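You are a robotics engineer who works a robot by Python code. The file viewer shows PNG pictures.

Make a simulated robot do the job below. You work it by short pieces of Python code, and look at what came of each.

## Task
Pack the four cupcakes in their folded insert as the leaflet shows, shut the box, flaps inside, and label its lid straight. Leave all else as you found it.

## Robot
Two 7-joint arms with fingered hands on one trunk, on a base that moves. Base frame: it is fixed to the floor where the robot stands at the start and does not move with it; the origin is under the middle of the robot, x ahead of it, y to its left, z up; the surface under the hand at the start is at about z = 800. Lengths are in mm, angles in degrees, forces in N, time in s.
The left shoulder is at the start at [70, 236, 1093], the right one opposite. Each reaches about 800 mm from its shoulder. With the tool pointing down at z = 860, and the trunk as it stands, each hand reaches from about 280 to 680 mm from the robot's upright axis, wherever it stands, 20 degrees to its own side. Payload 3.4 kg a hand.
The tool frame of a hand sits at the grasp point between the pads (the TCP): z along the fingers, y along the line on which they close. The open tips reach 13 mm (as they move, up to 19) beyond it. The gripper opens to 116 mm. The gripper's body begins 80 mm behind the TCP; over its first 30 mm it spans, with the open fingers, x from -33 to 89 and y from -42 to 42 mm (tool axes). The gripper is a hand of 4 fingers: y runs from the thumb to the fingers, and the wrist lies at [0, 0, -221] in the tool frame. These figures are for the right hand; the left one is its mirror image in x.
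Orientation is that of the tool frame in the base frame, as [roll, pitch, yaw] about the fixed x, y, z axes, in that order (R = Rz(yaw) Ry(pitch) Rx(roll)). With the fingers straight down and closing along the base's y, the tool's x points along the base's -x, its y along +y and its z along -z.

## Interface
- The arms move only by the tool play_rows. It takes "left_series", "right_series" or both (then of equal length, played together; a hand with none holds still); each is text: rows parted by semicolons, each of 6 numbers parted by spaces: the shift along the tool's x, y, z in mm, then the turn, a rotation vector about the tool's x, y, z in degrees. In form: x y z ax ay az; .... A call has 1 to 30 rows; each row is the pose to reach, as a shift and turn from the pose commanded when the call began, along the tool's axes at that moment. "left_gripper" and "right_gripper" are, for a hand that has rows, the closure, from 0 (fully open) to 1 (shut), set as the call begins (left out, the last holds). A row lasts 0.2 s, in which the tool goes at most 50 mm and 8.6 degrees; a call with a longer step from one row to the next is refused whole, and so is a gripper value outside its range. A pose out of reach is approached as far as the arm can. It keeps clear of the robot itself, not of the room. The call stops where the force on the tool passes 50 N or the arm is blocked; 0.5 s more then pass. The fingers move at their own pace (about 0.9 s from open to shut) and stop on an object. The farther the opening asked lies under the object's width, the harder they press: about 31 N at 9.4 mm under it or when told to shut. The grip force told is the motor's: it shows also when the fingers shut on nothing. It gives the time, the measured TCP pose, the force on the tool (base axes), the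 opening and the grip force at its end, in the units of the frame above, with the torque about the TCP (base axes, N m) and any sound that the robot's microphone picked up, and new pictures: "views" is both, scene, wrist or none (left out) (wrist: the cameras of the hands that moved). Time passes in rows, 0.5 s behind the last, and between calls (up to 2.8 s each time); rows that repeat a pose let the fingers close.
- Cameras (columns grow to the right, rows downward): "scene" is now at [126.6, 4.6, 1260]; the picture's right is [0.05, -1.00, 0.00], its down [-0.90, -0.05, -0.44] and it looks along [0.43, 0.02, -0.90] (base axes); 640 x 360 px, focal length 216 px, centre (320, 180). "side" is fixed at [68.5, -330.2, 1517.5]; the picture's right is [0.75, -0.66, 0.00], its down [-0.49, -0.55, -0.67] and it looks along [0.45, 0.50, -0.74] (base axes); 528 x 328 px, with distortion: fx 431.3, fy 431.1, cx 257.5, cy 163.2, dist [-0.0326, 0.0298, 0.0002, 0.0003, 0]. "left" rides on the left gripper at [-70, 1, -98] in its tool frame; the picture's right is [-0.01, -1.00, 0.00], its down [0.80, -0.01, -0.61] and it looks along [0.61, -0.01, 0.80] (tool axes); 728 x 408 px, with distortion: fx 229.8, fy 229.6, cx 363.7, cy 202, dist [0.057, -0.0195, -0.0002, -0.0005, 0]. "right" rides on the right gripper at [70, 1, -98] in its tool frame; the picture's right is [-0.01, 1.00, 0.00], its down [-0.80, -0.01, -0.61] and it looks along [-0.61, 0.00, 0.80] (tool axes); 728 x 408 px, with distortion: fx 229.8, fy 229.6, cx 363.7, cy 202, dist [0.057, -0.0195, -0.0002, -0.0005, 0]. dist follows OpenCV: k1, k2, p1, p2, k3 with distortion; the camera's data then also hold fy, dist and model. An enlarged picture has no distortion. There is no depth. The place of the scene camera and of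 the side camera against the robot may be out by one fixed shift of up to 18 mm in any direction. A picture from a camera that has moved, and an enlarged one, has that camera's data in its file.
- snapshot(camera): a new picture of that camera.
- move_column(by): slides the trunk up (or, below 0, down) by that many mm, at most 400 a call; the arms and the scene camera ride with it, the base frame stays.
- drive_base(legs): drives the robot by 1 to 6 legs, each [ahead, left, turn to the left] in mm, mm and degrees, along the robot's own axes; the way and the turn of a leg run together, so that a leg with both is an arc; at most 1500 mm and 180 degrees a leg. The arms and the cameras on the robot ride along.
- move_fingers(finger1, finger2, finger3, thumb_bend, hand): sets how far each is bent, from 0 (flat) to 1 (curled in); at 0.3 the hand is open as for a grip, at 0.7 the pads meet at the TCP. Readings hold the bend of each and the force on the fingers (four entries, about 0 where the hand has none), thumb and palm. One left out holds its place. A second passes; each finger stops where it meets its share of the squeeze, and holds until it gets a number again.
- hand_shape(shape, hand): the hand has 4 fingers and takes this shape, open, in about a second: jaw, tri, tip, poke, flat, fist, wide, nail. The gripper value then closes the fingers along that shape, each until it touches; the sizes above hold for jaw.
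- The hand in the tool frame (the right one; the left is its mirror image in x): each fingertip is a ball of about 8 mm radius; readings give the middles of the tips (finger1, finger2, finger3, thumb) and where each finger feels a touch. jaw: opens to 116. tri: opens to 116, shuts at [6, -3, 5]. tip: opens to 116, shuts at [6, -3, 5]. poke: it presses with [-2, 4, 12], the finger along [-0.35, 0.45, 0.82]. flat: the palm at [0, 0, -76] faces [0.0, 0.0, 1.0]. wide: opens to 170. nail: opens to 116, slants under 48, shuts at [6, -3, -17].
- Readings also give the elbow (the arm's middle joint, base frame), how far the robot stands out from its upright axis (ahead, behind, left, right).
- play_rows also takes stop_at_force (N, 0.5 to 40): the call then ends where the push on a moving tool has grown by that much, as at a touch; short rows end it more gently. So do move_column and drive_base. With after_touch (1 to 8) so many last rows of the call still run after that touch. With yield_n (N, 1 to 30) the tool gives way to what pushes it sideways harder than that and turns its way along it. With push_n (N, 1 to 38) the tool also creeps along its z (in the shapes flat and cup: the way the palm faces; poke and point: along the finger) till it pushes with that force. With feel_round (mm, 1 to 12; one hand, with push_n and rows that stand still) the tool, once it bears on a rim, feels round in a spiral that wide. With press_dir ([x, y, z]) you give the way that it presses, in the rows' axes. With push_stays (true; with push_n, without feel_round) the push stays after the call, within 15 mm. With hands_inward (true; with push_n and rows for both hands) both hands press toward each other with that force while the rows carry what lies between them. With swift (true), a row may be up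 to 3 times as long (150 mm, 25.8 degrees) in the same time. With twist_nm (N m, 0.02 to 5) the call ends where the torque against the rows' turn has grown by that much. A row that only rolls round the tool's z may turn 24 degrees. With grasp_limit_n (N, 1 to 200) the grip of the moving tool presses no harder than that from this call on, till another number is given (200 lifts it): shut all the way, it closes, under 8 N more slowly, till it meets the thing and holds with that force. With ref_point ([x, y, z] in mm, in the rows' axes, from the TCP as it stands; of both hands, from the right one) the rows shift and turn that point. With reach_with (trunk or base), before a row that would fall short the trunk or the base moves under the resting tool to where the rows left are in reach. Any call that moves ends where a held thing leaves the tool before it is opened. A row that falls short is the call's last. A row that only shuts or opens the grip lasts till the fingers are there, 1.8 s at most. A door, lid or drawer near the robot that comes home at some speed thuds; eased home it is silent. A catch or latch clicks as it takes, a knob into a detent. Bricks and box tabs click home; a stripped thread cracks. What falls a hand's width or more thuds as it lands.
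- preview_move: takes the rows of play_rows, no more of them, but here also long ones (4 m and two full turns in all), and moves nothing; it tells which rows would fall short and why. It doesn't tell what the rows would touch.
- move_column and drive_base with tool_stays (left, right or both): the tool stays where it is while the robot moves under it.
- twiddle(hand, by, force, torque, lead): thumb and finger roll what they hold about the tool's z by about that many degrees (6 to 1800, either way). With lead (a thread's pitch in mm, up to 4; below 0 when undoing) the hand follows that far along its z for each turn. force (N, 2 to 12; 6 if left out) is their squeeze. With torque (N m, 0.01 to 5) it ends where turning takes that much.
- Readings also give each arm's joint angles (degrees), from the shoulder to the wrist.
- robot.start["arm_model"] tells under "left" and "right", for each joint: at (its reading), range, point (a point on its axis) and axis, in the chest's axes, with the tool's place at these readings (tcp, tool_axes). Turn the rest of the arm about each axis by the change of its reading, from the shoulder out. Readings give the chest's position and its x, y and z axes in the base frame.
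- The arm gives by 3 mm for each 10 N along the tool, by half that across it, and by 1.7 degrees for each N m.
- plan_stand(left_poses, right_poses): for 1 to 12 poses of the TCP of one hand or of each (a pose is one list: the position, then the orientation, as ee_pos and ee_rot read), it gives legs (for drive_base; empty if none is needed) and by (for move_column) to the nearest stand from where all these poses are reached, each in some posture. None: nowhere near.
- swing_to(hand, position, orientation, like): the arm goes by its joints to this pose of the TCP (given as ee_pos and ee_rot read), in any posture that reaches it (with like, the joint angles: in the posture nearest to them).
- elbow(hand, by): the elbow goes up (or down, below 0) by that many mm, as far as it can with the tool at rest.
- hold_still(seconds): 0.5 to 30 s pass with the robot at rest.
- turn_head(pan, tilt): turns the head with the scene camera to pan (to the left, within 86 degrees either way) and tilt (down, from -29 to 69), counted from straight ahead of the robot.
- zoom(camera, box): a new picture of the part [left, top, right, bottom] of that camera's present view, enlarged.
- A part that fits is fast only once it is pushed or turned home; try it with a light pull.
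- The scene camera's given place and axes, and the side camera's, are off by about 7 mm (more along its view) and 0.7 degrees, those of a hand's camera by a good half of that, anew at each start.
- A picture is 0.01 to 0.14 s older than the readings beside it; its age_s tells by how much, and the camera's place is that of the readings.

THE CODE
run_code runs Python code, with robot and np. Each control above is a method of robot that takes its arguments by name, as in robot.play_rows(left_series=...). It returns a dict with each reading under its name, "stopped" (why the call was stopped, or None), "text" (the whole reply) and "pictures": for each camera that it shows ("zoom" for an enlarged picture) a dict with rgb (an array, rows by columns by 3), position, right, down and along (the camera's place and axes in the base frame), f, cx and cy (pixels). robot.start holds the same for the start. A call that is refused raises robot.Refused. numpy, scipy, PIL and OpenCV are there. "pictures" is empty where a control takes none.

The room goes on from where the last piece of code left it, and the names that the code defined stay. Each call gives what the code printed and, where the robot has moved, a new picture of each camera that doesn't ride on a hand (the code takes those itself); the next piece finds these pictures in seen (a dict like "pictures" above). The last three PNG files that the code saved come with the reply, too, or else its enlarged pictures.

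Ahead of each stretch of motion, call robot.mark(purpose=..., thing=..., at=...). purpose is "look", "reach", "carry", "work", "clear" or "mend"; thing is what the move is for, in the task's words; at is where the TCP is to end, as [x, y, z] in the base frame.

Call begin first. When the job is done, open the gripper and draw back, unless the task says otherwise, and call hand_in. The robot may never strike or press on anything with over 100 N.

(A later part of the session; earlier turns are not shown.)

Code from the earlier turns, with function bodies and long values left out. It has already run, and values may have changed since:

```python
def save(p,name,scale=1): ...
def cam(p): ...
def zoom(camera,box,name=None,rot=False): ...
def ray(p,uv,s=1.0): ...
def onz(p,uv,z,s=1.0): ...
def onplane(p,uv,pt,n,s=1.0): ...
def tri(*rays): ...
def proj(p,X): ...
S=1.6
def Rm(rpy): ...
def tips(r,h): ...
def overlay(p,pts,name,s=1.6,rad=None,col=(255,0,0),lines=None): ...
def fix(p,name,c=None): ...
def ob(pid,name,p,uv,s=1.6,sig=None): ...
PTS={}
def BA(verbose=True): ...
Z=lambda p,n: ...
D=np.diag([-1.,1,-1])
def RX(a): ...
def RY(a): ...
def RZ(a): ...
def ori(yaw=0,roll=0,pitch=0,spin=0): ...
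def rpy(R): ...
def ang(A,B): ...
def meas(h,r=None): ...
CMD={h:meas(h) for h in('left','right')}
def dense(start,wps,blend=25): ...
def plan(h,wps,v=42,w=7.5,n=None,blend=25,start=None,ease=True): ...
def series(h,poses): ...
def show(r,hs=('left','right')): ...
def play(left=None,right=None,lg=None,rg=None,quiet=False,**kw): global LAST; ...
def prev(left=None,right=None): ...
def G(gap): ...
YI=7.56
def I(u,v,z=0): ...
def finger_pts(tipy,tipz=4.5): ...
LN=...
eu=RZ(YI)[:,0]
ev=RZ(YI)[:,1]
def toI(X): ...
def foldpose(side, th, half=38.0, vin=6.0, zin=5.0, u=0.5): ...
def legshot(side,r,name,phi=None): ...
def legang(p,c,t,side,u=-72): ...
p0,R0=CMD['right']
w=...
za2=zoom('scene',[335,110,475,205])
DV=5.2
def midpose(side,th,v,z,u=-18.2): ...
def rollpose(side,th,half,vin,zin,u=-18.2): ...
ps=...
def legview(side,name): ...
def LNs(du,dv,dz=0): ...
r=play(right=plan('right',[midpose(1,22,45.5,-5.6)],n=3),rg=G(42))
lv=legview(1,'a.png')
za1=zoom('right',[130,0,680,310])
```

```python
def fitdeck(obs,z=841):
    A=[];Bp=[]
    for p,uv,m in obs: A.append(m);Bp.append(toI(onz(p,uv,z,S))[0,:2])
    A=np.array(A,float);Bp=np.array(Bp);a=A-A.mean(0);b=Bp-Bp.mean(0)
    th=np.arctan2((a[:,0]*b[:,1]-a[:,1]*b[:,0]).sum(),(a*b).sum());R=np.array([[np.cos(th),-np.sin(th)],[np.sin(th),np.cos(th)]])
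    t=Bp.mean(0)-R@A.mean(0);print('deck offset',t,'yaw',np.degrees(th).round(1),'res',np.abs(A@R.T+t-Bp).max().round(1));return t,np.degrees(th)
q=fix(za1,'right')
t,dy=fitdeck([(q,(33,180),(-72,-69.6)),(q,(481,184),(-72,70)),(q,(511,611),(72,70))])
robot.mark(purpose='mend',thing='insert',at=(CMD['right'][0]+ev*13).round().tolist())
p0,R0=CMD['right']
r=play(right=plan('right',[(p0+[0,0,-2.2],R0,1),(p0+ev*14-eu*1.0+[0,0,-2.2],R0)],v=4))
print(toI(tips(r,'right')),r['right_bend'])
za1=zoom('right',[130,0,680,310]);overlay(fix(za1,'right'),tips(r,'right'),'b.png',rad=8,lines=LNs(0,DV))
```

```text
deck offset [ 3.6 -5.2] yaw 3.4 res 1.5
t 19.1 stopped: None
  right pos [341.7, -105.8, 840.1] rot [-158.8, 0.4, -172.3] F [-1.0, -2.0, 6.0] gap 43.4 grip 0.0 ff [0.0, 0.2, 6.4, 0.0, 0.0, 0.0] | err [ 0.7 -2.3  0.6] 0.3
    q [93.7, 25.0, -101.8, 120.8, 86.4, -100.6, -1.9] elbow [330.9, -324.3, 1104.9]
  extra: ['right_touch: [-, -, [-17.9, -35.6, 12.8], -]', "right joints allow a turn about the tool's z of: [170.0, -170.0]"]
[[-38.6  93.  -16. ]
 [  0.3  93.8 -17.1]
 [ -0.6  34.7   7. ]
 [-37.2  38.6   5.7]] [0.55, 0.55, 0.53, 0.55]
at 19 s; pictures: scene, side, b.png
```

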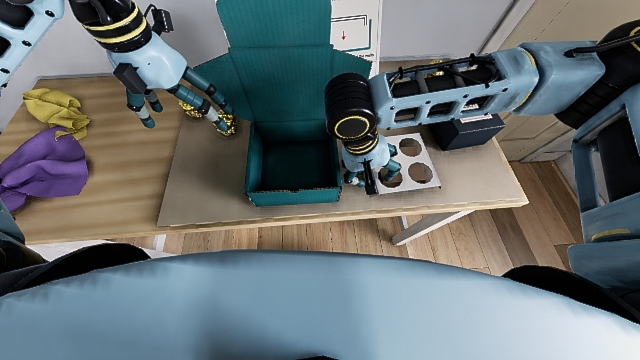

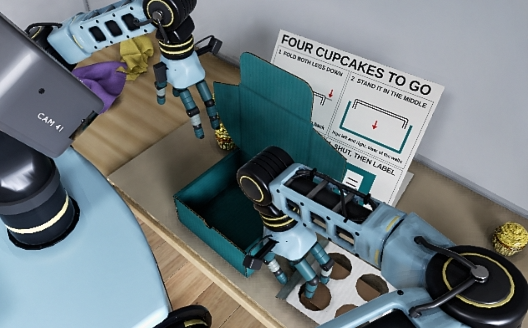

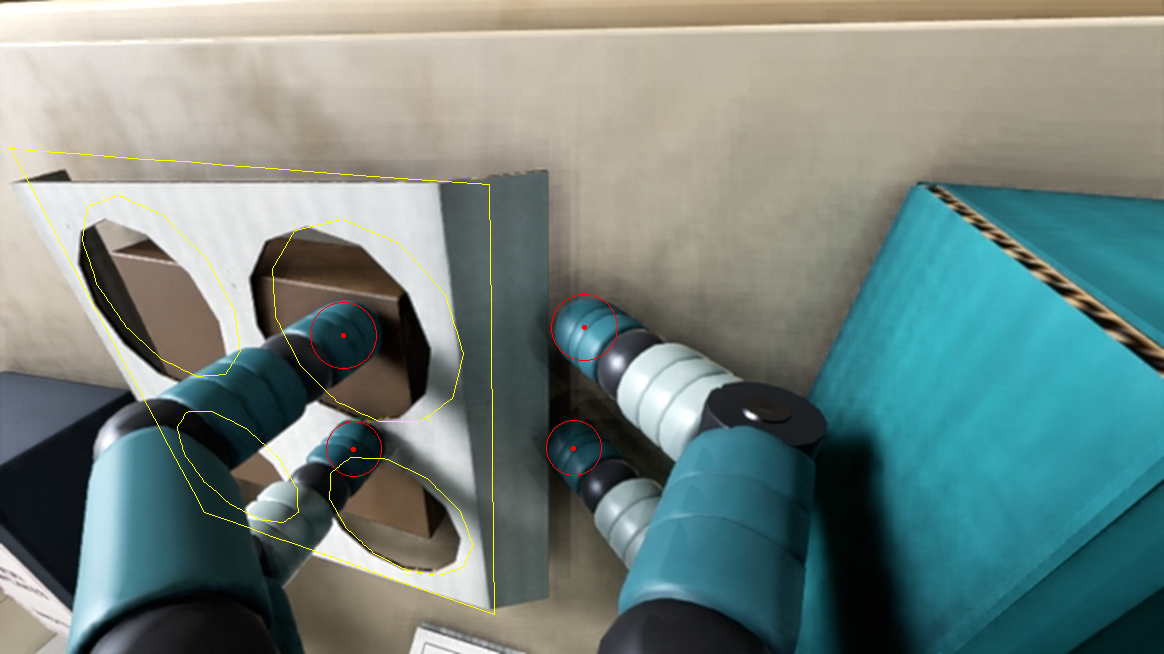

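```python
q=fix(za1,'right')
t,dy=fitdeck([(q,(12,183),(-72,-69.6)),(q,(439,184),(-72,70)),(q,(491,608),(72,70))])
legang(q,(439,184),(548,171),1,u=-72.5)
p0,R0=CMD['right']
ps=plan('right',[(p0+ev*6,R0)],n=2)
ps+=plan('right',[(p0+ev*6+[0,0,6],R0,3),(I(-17,52,21),ori(YI+2,-7))],v=9,w=5,start=ps[-1])
r=play(right=ps)
print(toI(tips(r,'right')),r['right_bend'])
za1=zoom('right',[130,0,680,310]);overlay(fix(za1,'right'),tips(r,'right'),'b.png',rad=8,lines=LNs(0,DV))
```

```text
deck offset [3.5 0.1] yaw 3.9 res 2.3
[-72.5  66.9   4.6] [-72.5  82.6 -13.2] len 23.7 angle 48.6
t 21.8 stopped: None
  right pos [346.3, -121.9, 861.5] rot [-173.4, 0.0, -170.5] F [0.1, -0.6, 0.5] gap 41.8 grip 0.0 ff [0.1, 0.1, 0.0, 0.0, 0.0, 0.0] | err [-0.  -1.2 -0.5] 0.4
    q [93.3, 42.0, -95.5, 128.5, 88.2, -92.3, -13.1] elbow [293.9, -397.3, 1101.7]
  extra: ["right joints allow a turn about the tool's z of: [180.0, -150.0]"]
[[-37.1  78.8  12.5]
 [  0.7  79.3  11.9]
 [  2.7  22.5  19.4]
 [-34.1  20.9  19.6]] [0.55, 0.55, 0.56, 0.56]
at 22 s; pictures: scene, side, b.png
```

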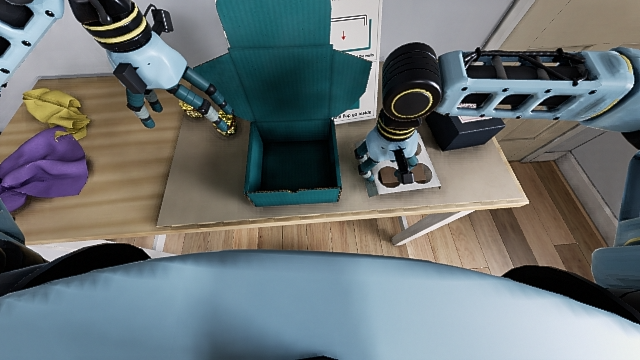

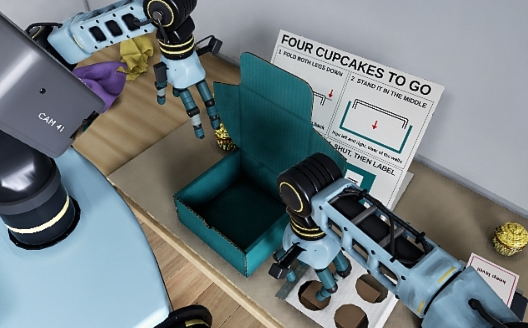

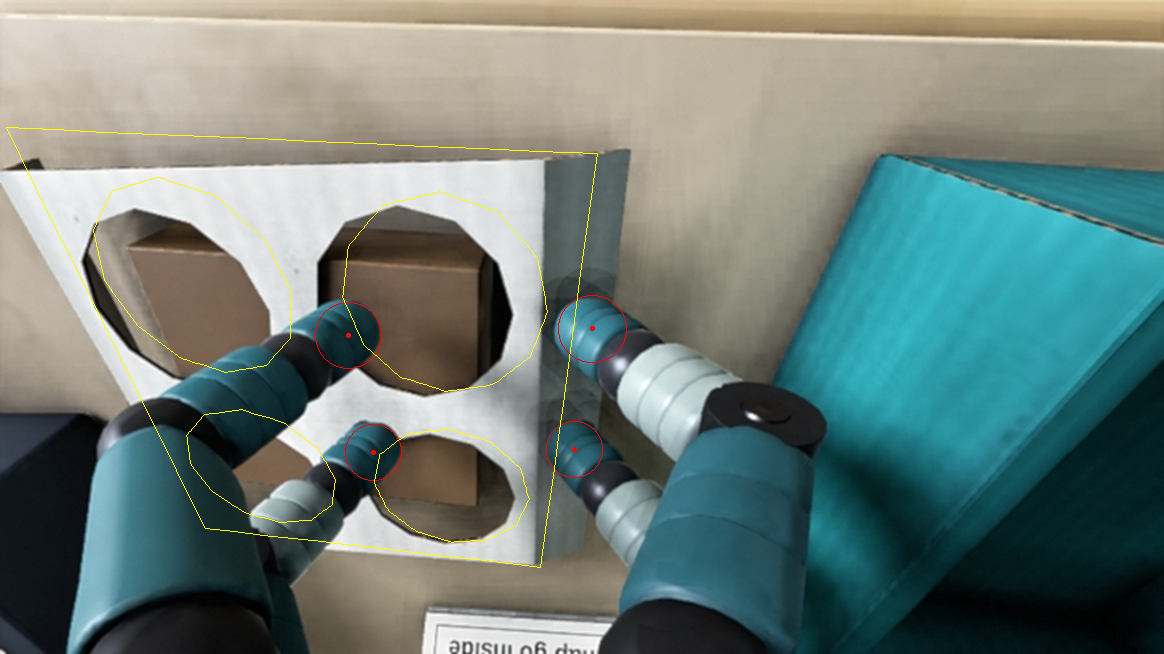

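```python
q=fix(za1,'right')
t,dy=fitdeck([(q,(-1,171),(-72,-69.6)),(q,(545,159),(-72,70)),(q,(534,566),(72,70))])
DK=[t,dy]
def K(u,v,z=0): return I(*DK[0])+RZ(YI+DK[1])@np.array([u,v,z])
def toK(X): return (np.atleast_2d(X)-K(0,0))@RZ(YI+DK[1])
def midpose(side,th,v,z,u=0.,pit=2.5):
    # (u,v,z): midpoint between the rear inner and rear outer fingertip, deck frame
    R=RZ(YI+DK[1])@RY(pit)@RX(-side*th)@D; return (K(u,side*v,z)-R@np.array([-19,0,5.]),R)
def rollpose(side,th,half,vin,zin,u=0.):
    a=np.radians(th); return midpose(side,th,vin+8*a+half*np.cos(a),zin-half*np.sin(a),u)
def LK():
    return [[K(a,b) for a,b in((72,70),(72,-70),(-72,-70),(-72,70),(72,70))]]+[[K(a+27.8*np.cos(t),b+27.8*np.sin(t)) for t in np.radians(np.arange(0,361,30))] for a in(-35,35) for b in(-35,35)]
robot.mark(purpose='work',thing='insert, left leg',at=rollpose(1,17,38,7,3)[0].round().tolist())
ps=plan('right',[rollpose(1,4,38,7,15)+(5,),rollpose(1,4,38,7,4)],v=9)+[rollpose(1,t,38,7,z) for t,z in ((6,3.2),(9.5,3),(13,3),(15.8,3),(17,3))]
r=play(right=ps,rg=G(61))
print(toK(tips(r,'right')),r['right_bend'])
def legview(side,name):
    c=proj(fix(robot.snapshot(camera='scene')['pictures']['scene'],'scene'),K(-72,side*68,-8))[0]
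    p=fix(zoom('scene',[int(c[0]-15),int(c[1]-10),int(c[0]+15),int(c[1]+10)]),'scene')
    L=[[K(-72,side*70,-.75),K(-72,side*(70+21.5*np.cos(a)),-.75-21.5*np.sin(a))] for a in np.radians([60,90,120,150])]
    overlay(p,None,name,lines=L+[[K(-72,-70),K(-72,70)]]);return p
lv=legview(1,'a.png')
za1=zoom('right',[110,0,660,310]);overlay(fix(za1,'right'),tips(r,'right'),'b.png',rad=8,lines=LK())
```

```text
deck offset [ 4.9 -0.8] yaw 3.3 res 1.5
t 24.2 stopped: None
  right pos [348.2, -126.6, 840.9] rot [-163.2, -2.2, -169.3] F [-1.4, 1.9, 10.0] gap 63.0 grip 0.0 ff [0.5, 2.1, 7.9, 0.0, 0.0, 0.1] | err [0.5 0.8 2.4] 0.4
    q [93.6, 33.4, -100.8, 123.4, 86.4, -97.8, -11.2] elbow [315.1, -363.8, 1104.6]
  extra: ['right_touch: [[16.9, 33.0, 8.9], [-18.9, 35.3, 8.9], [-22.8, -44.3, 13.1], -]', "right joints allow a turn about the tool's z of: [180.0, -160.0]"]
[[-37.2  82.5 -15.6]
 [ -0.1  83.9 -16.9]
 [  0.9   7.1   6.6]
 [-35.8   9.3   7.7]] [0.49, 0.48, 0.47, 0.49]
at 24 s; pictures: scene, side, a.png, b.png
```

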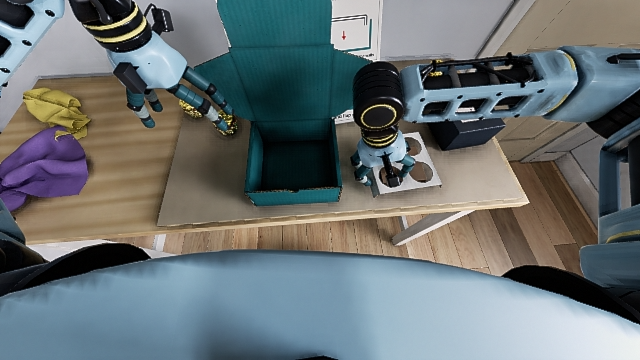

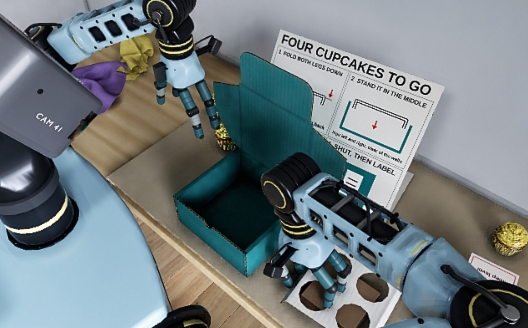

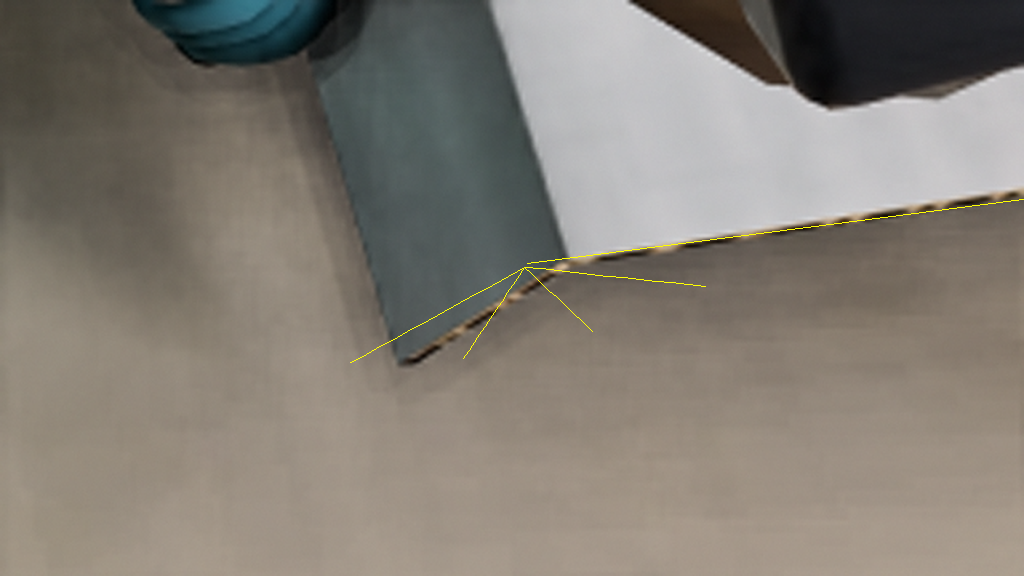

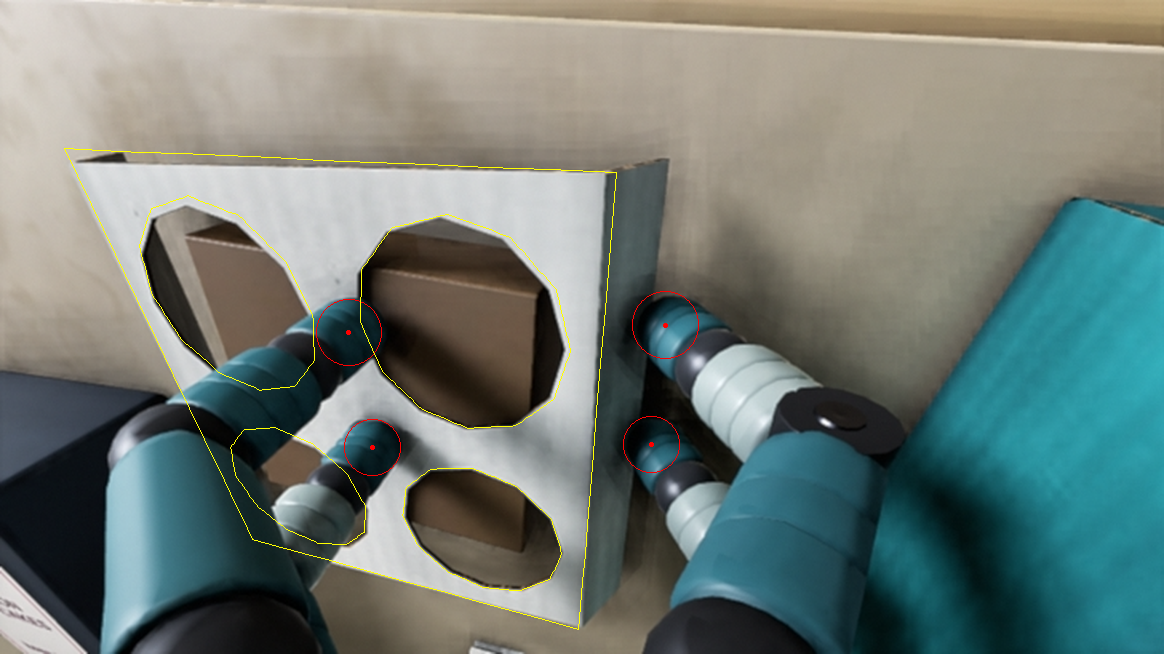

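```python
p0,R0=CMD['right']
ps=[(p0+[0,0,-.6],R0),(p0+[0,0,-.6],R0),midpose(1,20,45.5,1.0-27.5*np.sin(np.radians(20))),midpose(1,22,45.5,1.0-27.5*np.sin(np.radians(22)))]
r=play(right=ps,rg=G(41))
print(toK(tips(r,'right')),r['right_bend'])
lv=legview(1,'a.png')
za1=zoom('right',[110,0,660,310]);overlay(fix(za1,'right'),tips(r,'right'),'b.png',rad=8,lines=LK())
```

```text
t 25.8 stopped: None
  right pos [348.6, -127.0, 838.6] rot [-158.1, -2.4, -168.9] F [-1.0, 0.8, 4.1] gap 56.6 grip 16.7 ff [0.1, 3.5, 0.8, 0.1, 1.0, 0.0] | err [1.  0.2 1.4] 0.2
    q [93.7, 29.2, -102.5, 121.5, 86.0, -101.0, -9.3] elbow [320.6, -342.6, 1102.8]
  extra: ['right_touch: [-, [-23.5, 44.9, 11.1], [-19.5, -38.7, 12.4], [16.5, -32.3, 12.4]]', "right joints allow a turn about the tool's z of: [180.0, -160.0]"]
[[-38.1  85.  -20.4]
 [ -0.1  84.9 -23.2]
 [  1.6   7.6   7.9]
 [-35.6  15.6   5.7]] [0.47, 0.46, 0.47, 0.54]
at 26 s; pictures: scene, side, a.png, b.png
```

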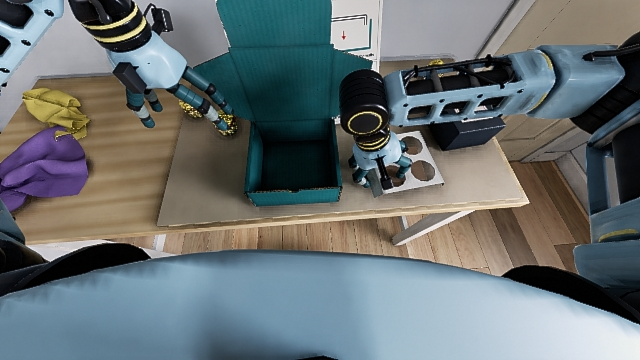

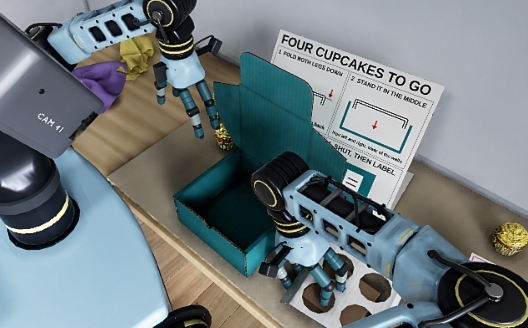

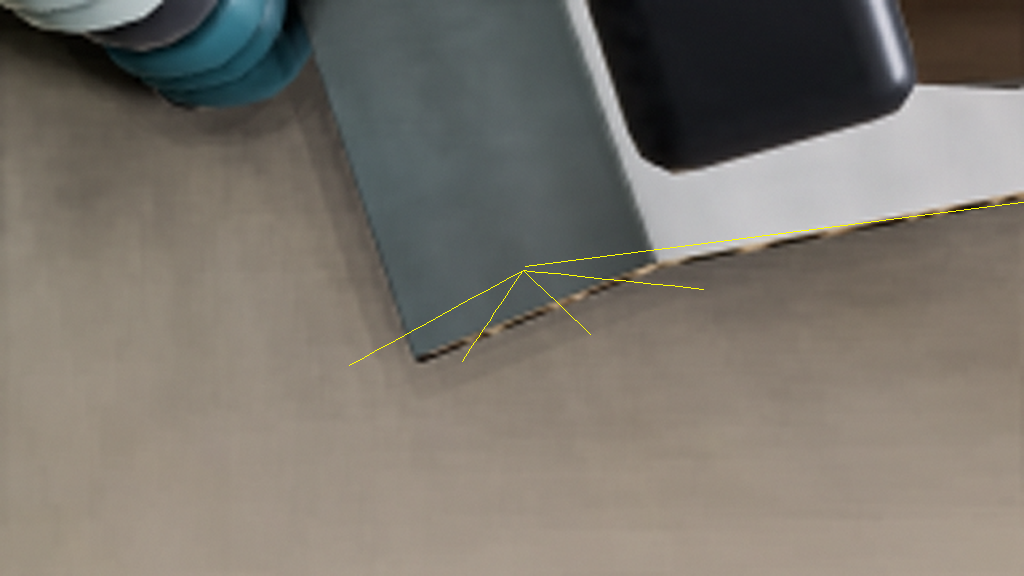

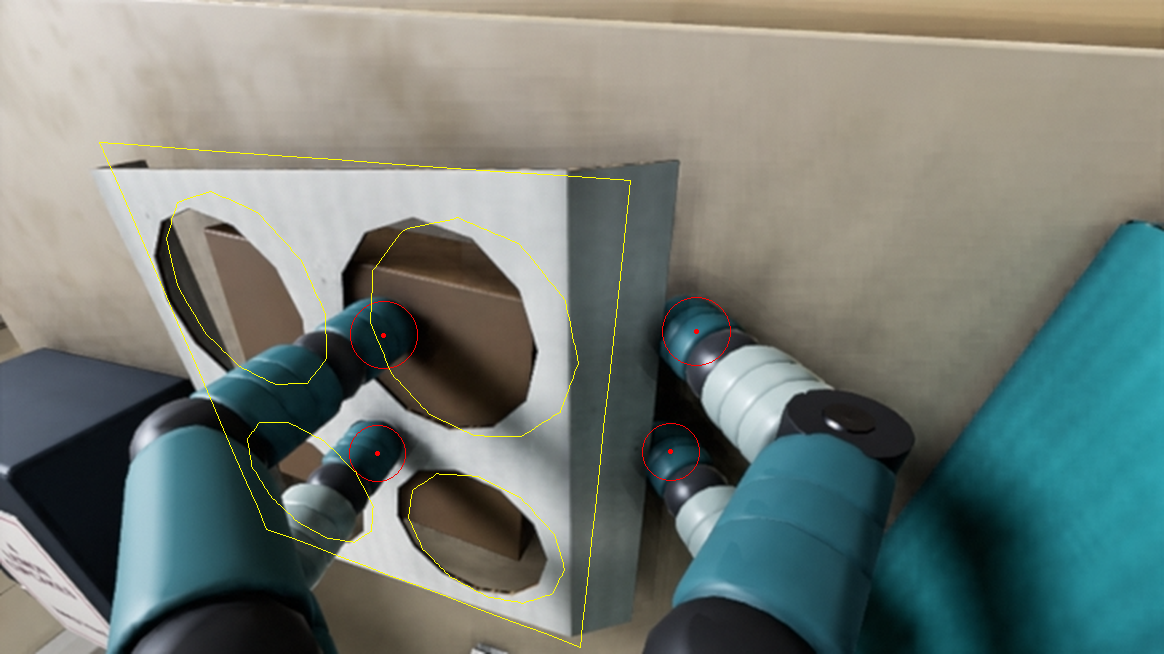

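```python
HALF=17.
def die(side,th,vo,zi=8.4,u=5.,half=HALF):
    # vo: outer fingertip's distance from the block's middle; zi: inner fingertip's height over the deck
    R=RZ(YI)@RY(1.5)@RX(-side*th)@D; a=np.radians(th)
    return (I(u,side*(vo-half*np.cos(a)),zi-half*np.sin(a))-R@np.array([-19,0,4.5]),R)
hovR=die(-1,20,94,zi=32); hovL=die(1,14,84,zi=32)
p0,R0=CMD['right']
wr=[(p0+ev*3+[0,0,12],R0,5),(I(-14,40,42),ori(YI+2,-10),20),(I(-14,-40,48),ori(YI,8),20),hovR]
wl=[(np.array([325.,222,975]),ori(3,0),30),(np.array([318.,40,968]),ori(YI,-10),50),(I(-16,74,75),ori(YI,-13),25),hovL]
pl=plan('left',wl,v=42);pr=plan('right',wr,v=26,w=6);print(len(pl),len(pr))
prev(left=pl,right=pr+[pr[-1]]*(len(pl)-len(pr)))
prev(left=[hovL,die(1,22,86),die(1,37,60)],right=[hovR,die(-1,22,86),die(-1,37,60)])
for a,b in zip(pl,pr+[pr[-1]]*9): print(a[0],b[0])
```

```text
12 10
every row is in reach
left fingertips at the last pose, as now bent (base frame): [[356.0, -39.0, 852.0], [318.0, -44.0, 853.0], [336.0, -171.0, 885.0], [374.0, -166.0, 884.0]]
right fingertips at the last pose, as now bent (base frame): [[343.0, -215.0, 881.0], [381.0, -210.0, 880.0], [390.0, -287.0, 850.0], [352.0, -283.0, 854.0]]
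every row is in reach
left fingertips at the last pose, as now bent (base frame): [[360.0, -71.0, 799.0], [322.0, -76.0, 800.0], [338.0, -181.0, 879.0], [376.0, -176.0, 879.0]]
right fingertips at the last pose, as now bent (base frame): [[340.0, -189.0, 864.0], [378.0, -184.0, 863.0], [385.0, -249.0, 812.0], [347.0, -247.0, 818.0]]
[357.1 241.2 973.3] [ 347.3 -125.   846.4]
[332.  220.5 974.4] [ 348.4 -126.9  860.6]
[323.4 181.  973.4] [ 350.2 -131.9  874.7]
[321.8 139.9 971.8] [ 352.6 -145.4  883.5]
[320.3  98.9 970.3] [ 355.7 -168.4  885.7]
[319.8  58.  967.1] [ 358.8 -192.   887.5]
[323.   17.9 958.6] [ 361.7 -214.1  886.1]
[329.5 -20.4 945.4] [ 364.3 -232.8  879.7]
[336.7 -58.3 931.2] [ 366.  -245.3  874.2]
[343.7 -93.8 912.7] [ 366.7 -250.7  871.9]
[ 346.4 -102.4  886. ] [ 366.7 -250.7  871.9]
[ 347.2 -103.8  873.7] [ 366.7 -250.7  871.9]
at 26 s; pictures: scene, side
```

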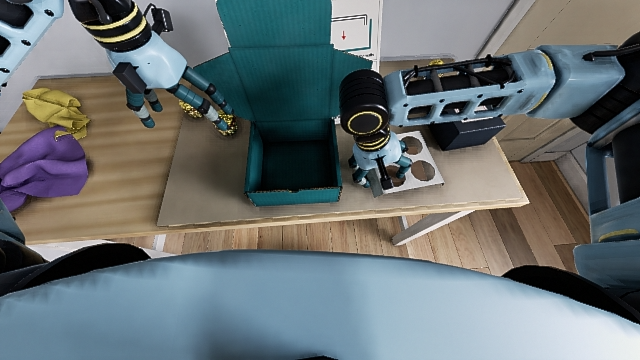

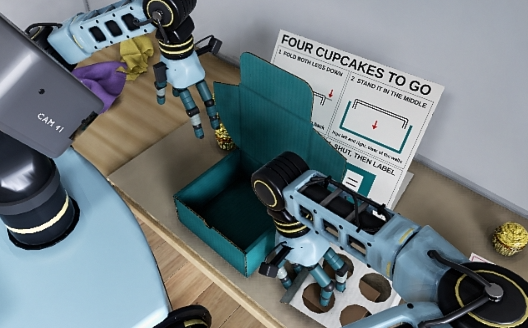

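```python
wl=[(np.array([312.,232,975]),ori(3,0),30),(np.array([310.,40,968]),ori(YI,-10),50),(I(-16,74,75),ori(YI,-13),25),hovL]
pl=plan('left',wl,v=42)
robot.mark(purpose='reach',thing='insert, both legs',at=hovL[0].round().tolist())
r=play(left=pl,right=pr,lg=G(20))
print(toI(tips(r,'left')),toI(tips(r,'right')))
zl1=zoom('left',[90,0,640,310]);overlay(fix(zl1,'left'),tips(r,'left'),'a.png',rad=8,lines=LK())
za1=zoom('right',[90,0,640,310]);overlay(fix(za1,'right'),tips(r,'right'),'b.png',rad=8,lines=LK())
za2=zoom('scene',[325,110,465,205]);overlay(fix(za2,'scene'),np.vstack([tips(r,'right'),tips(r,'left')]),'c.png',rad=8,lines=LK())
```

```text
t 26.6 stopped: stopped in row 2 (right hand): the held thing left the tool; the commanded pose is now the measured one
  left pos [371.5, 250.2, 972.1] rot [-179.8, -0.2, 180.0] F [0.6, -0.5, -0.4] gap 77.3 grip 0.1 ff [0.1, 0.1, 0.0, 0.1, 0.0, 0.1] | err [0. 0. 0.] 0.0
    q [68.6, 63.6, -46.3, 125.7, -83.2, 115.1, -29.9] elbow [206.1, 475.3, 1061.2]
  right pos [349.9, -127.6, 841.5] rot [-157.1, -1.9, -169.0] F [1.3, 1.3, 3.3] gap 45.8 grip 0.0 ff [0.0, 0.1, 2.9, 0.0, 0.1, 0.0] | err [0. 0. 0.] 0.0
    q [94.0, 28.5, -102.6, 121.4, 86.0, -101.8, -8.6] elbow [324.9, -346.0, 1105.8]
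  extra: ['right_touch: [-, -, [-23.1, -29.3, 13.1], -]', "left joints allow a turn about the tool's z of: [140.0, -200.0]", "right joints allow a turn about the tool's z of: [180.0, -160.0]", 'stopped in row 2 (right hand): the held thing left the tool; the commanded pose is now the measured one']
[[ 81.2 460.5 126.4]
 [ 43.8 465.3 125.8]
 [ 31.8 372.5 126.2]
 [ 69.6 368.9 125.9]] [[-35.5  70.2 -16.2]
 [  2.6  72.4 -16.7]
 [  6.6  20.4   6.1]
 [-30.1   9.5   8.9]]
at 27 s; pictures: scene, side, a.png, b.png, c.png
```

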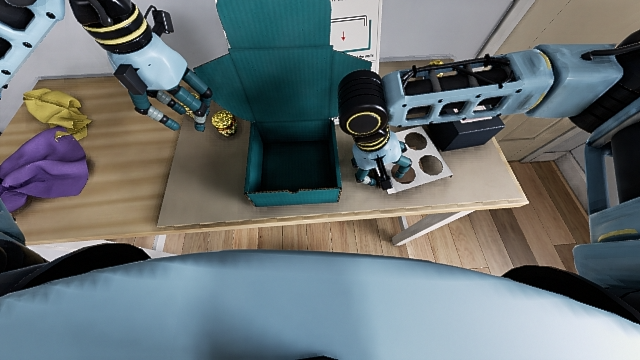

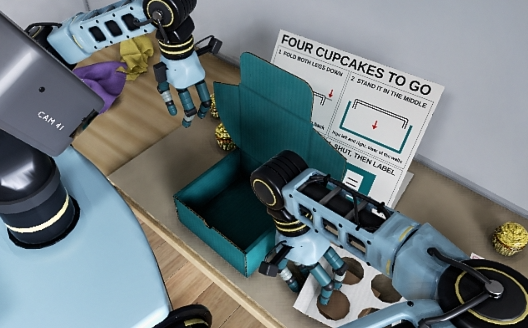

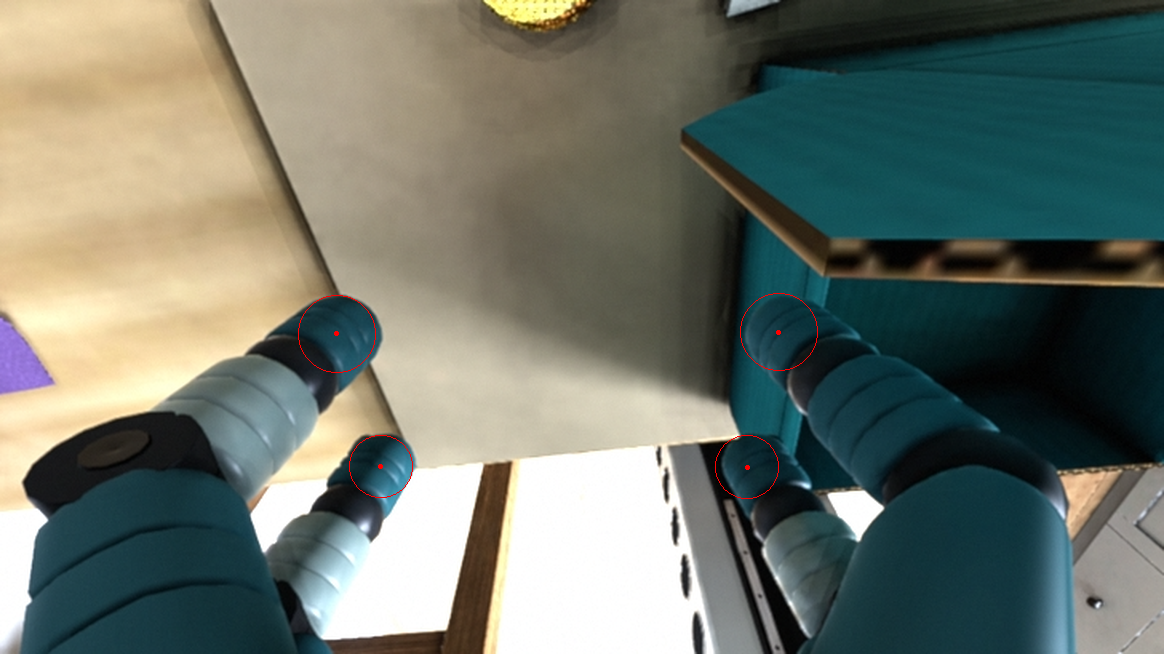

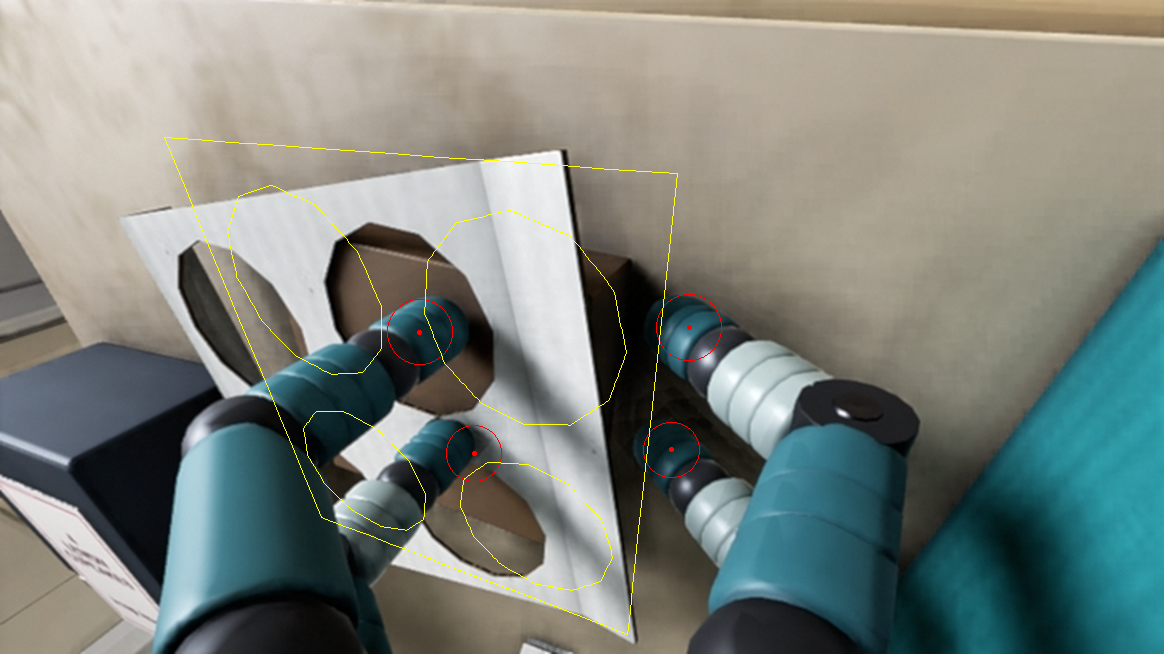

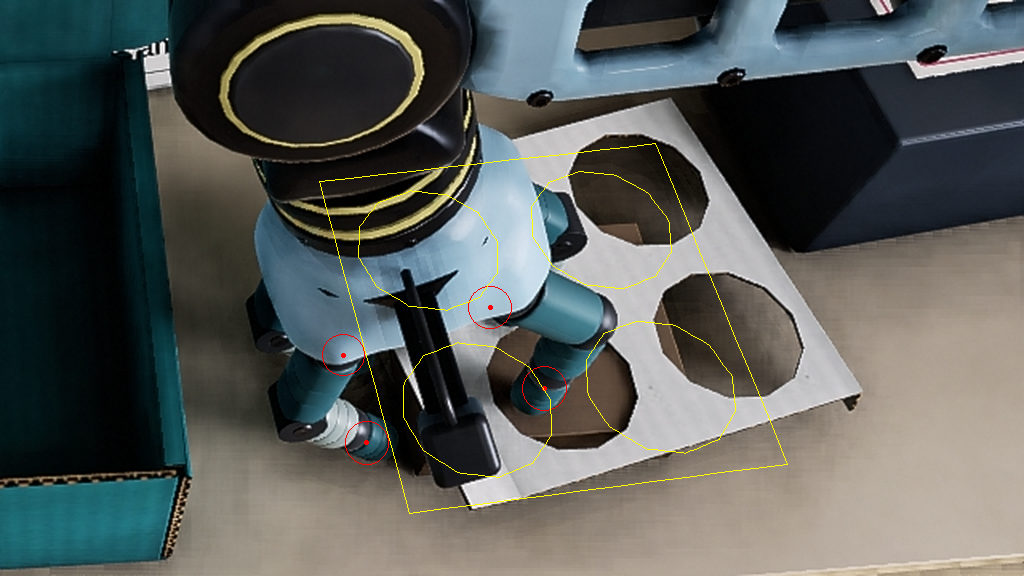

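```python
za1=zoom('right',[90,0,640,310]);za2=zoom('scene',[345,110,485,205]);za3=zoom('side',[280,230,440,328])
q=fix(za1,'right');q2=fix(za2,'scene')
overlay(q,None,'a.png');overlay(q2,None,'b.png');overlay(fix(za3,'side'),None,'c.png')
```

```text
at 27 s; pictures: a.png, b.png, c.png
```

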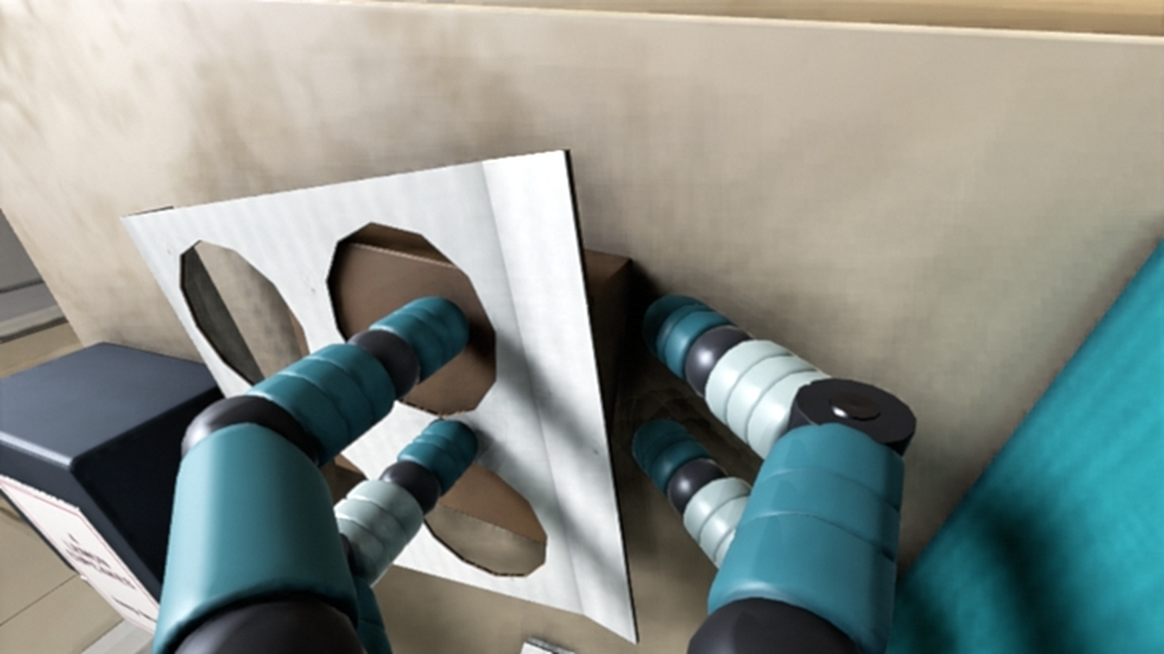

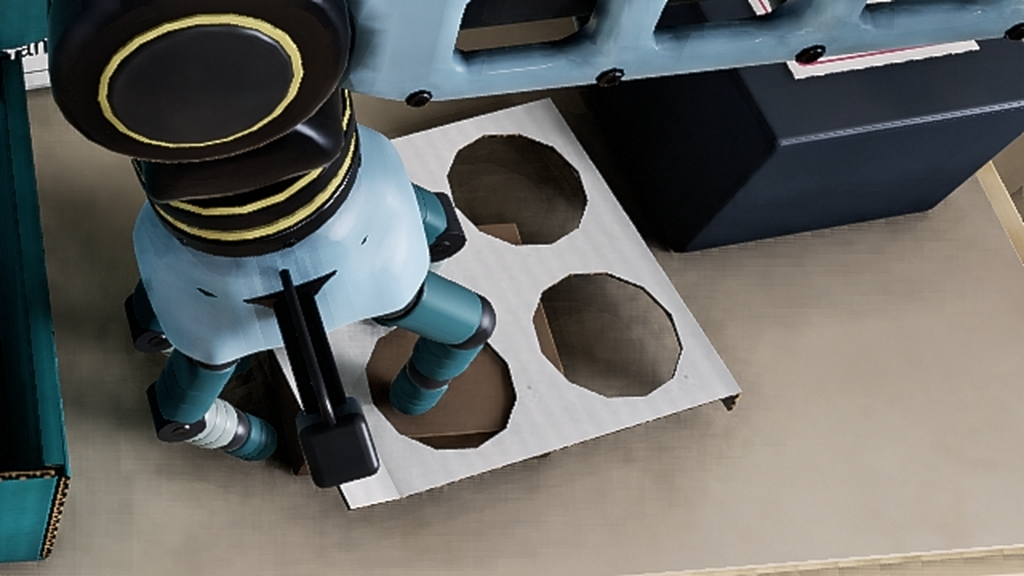

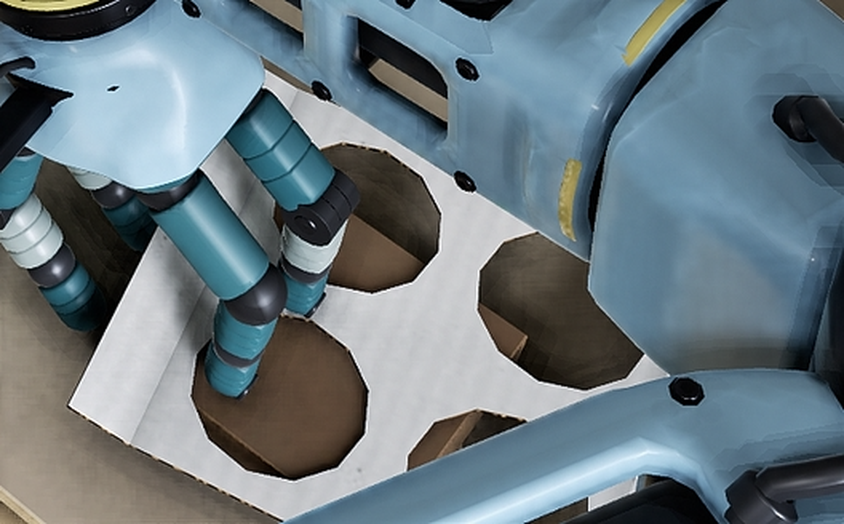

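```python
t,dy=fitdeck([(q,(121,217),(-72,-70)),(q,(482,162),(-72,70)),(q,(584,613),(72,70)),(q2,(741,392),(-72,-70)),(q2,(548,99),(72,-70)),(q2,(401,497),(-72,70))],z=842)
DK=[t,dy]
print('block',toI(onz(q,(631,259),839,S)),toI(onz(q2,(517,222),839,S)))
print('deck corners',[toI(K(a,b))[0,:2] for a,b in((72,70),(72,-70),(-72,-70),(-72,70))])
print('dispenser',toI(PTS['dNL']),toI(PTS['dNR']))
print('table edge',onz(q2,(700,571),811,S),onz(q2,(1020,545),811,S))
```

```text
deck offset [ 16.8 -26.8] yaw 13.2 res 1.4
block [[-53.9  57.5  -2. ]] [[ 45.2 -50.4  -2. ]]
deck corners [array([70.9, 57.8]), array([102.9, -78.5]), array([ -37.3, -111.4]), array([-69.3,  24.9])]
dispenser [[  43.3 -130.3   42.3]] [[  54.9 -240.8   42.9]]
table edge [ 288.5 -274.5  811. ] [ 305.3 -396.6  811. ]
at 27 s; pictures: none, as the robot has not moved
```

```python
hovR=die(-1,24,132,zi=36,u=15); hovL=die(1,14,84,zi=40,u=10)
p0,R0=CMD['right']
wr=[(p0+ev*3+[0,0,14],R0,5),(I(-12,40,52),ori(YI+2,-10),20),(I(-8,-60,58),ori(YI,10),25),hovR]
wl=[(np.array([312.,232,975]),ori(3,0),30),(np.array([310.,40,968]),ori(YI,-10),50),(I(-14,74,80),ori(YI,-13),25),hovL]
pl=plan('left',wl,v=42);pr=plan('right',wr,v=28,w=6);print(len(pl),len(pr))
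robot.mark(purpose='reach',thing='insert, both legs',at=hovL[0].round().tolist())
r=play(left=pl,right=pr,lg=G(20))
print(toI(tips(r,'left')),toI(tips(r,'right')))
def look3(r,sb=[335,105,475,205]):
    global zl1,za1,za2
    zl1=fix(zoom('left',[90,0,640,310]),'left');overlay(zl1,tips(r,'left'),'a.png',rad=8,lines=LK())
    za1=fix(zoom('right',[90,0,640,310]),'right');overlay(za1,tips(r,'right'),'b.png',rad=8,lines=LK())
    za2=fix(zoom('scene',sb),'scene');overlay(za2,np.vstack([tips(r,'right'),tips(r,'left')]),'c.png',rad=8,lines=LK())
look3(r)
```

```text
13 11
t 31.4 stopped: None
  left pos [349.9, -102.9, 880.3] rot [-166.2, -1.2, -172.5] F [-0.5, 0.2, -0.5] gap 19.6 grip 0.1 ff [0.1, 0.1, 0.0, 0.0, 0.0, 0.0] | err [-2.3  0.3 -1.4] 0.4
    q [81.5, 9.6, -82.4, 105.4, -98.4, 84.3, 12.2] elbow [345.4, 252.8, 1057.4]
  right pos [380.3, -290.0, 871.2] rot [155.5, -1.9, -172.3] F [0.1, 0.8, 0.7] gap 41.5 grip 0.1 ff [0.0, 0.0, 0.1, 0.0, 0.0, 0.0] | err [-1.4 -2.2 -3.5] 0.7
    q [89.6, 85.3, -93.0, 115.7, 112.0, -79.5, -69.7] elbow [120.9, -504.8, 1090.1]
  extra: ["left joints allow a turn about the tool's z of: [180.0, -160.0]", "right joints allow a turn about the tool's z of: [240.0, -100.0]"]
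[[  7.4  85.2  29.5]
 [-30.4  85.8  30.6]
 [-30.3  50.5  39.2]
 [  8.4  51.1  39.6]] [[ -24.2  -91.8   38.3]
 [  13.1  -93.4   37.7]
 [  13.1 -144.7   13.4]
 [ -23.6 -144.8   13.5]]
at 31 s; pictures: scene, side, a.png, b.png, c.png
```

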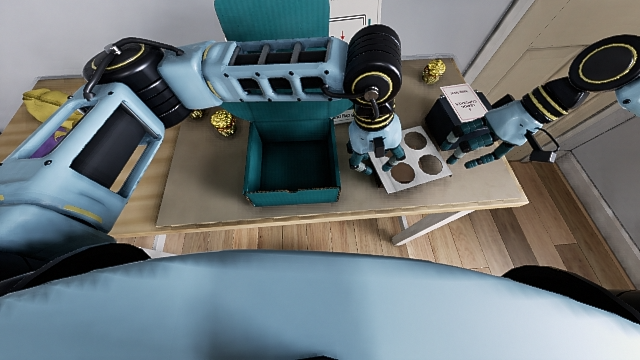

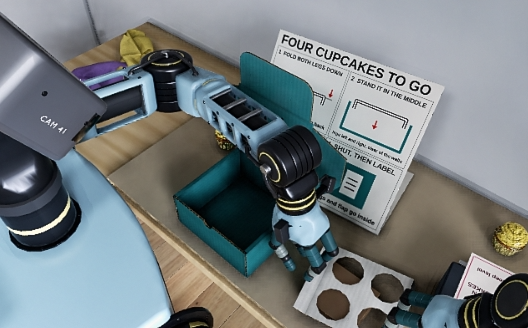

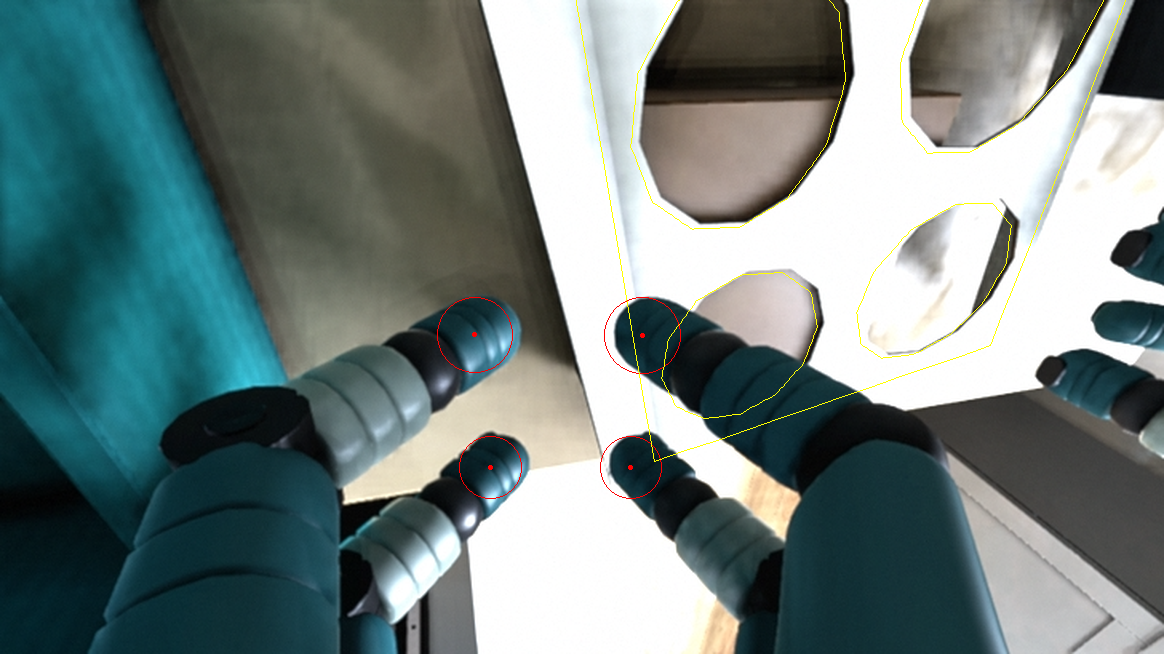

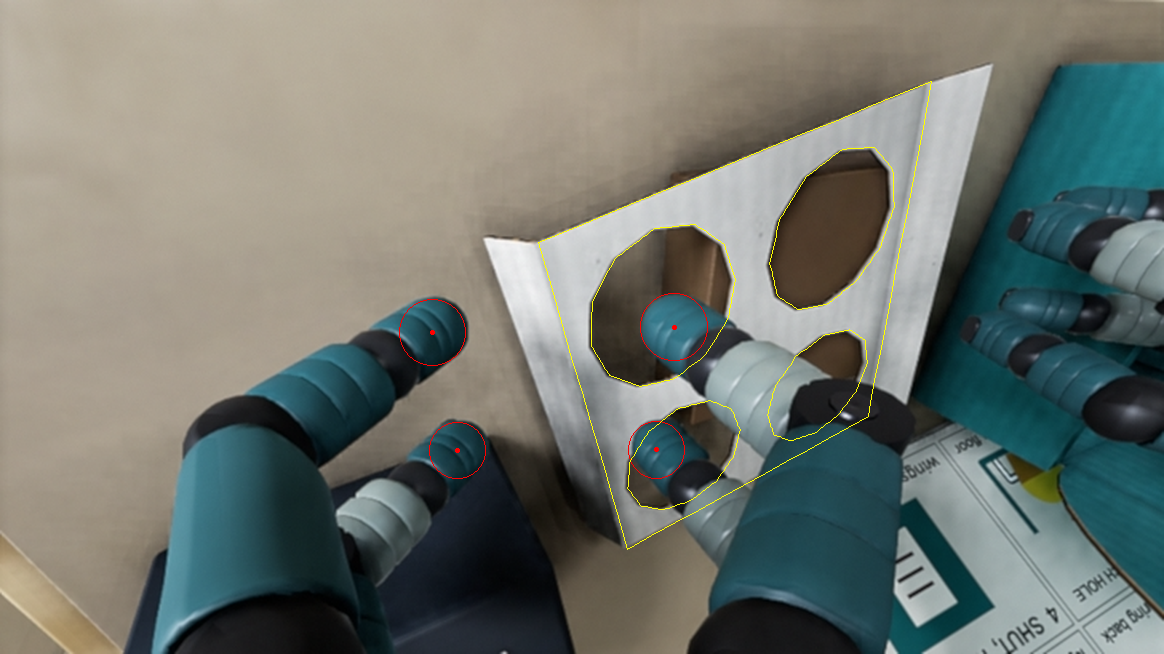

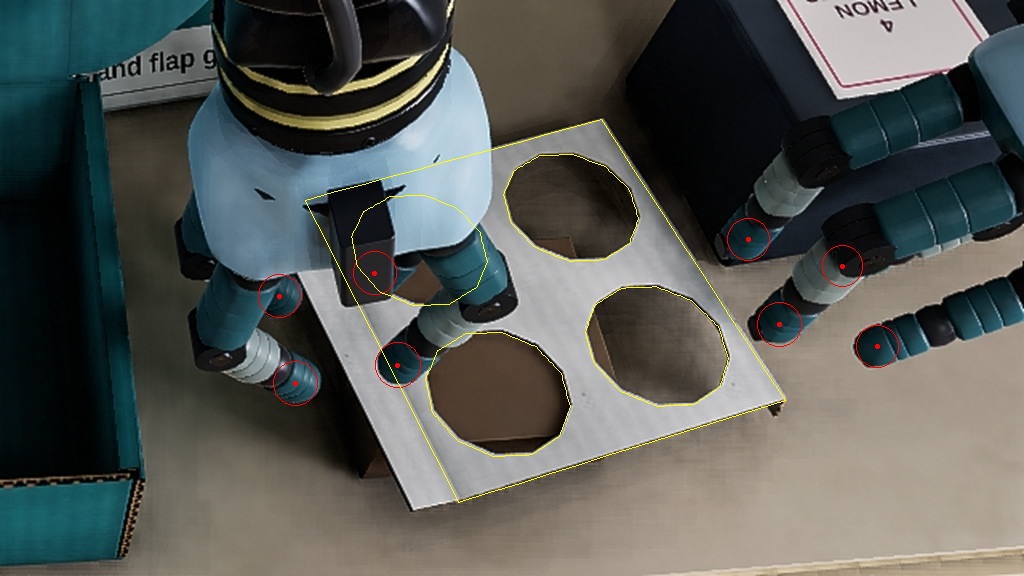

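```python
HALF=17.7
robot.mark(purpose='mend',thing='insert',at=die(-1,30,83,zi=10,u=12)[0].round().tolist())
ps=plan('right',[die(-1,30,136,zi=24,u=15)+(6,),die(-1,32,131,zi=11.5,u=15)+(5,),die(-1,32,84,zi=10.5,u=12)],v=9,w=4)
print(len(ps))
r=play(right=ps,rg=G(20))
print(toI(tips(r,'left')),toI(tips(r,'right')))
look3(r)
```

```text
11
t 34.1 stopped: None
  right pos [371.3, -241.6, 844.9] rot [147.5, -1.9, -172.4] F [-0.3, 0.4, -0.8] gap 19.3 grip 0.0 ff [0.1, 0.0, 0.0, 0.0, 0.1, 0.0] | err [-1.3  0.6 -1.9] 0.6
    q [83.8, 83.6, -94.7, 117.7, 115.8, -69.4, -70.8] elbow [125.4, -504.8, 1082.9]
  extra: ["right joints allow a turn about the tool's z of: [240.0, -100.0]"]
[[  7.4  85.   29.9]
 [-30.4  85.6  31. ]
 [-30.3  50.3  39.6]
 [  8.4  50.9  40. ]] [[-26.4 -54.   10.7]
 [ 11.1 -53.    8.9]
 [ 10.2 -83.2 -10.1]
 [-26.9 -83.   -9.5]]
at 34 s; pictures: scene, side, a.png, b.png, c.png
```

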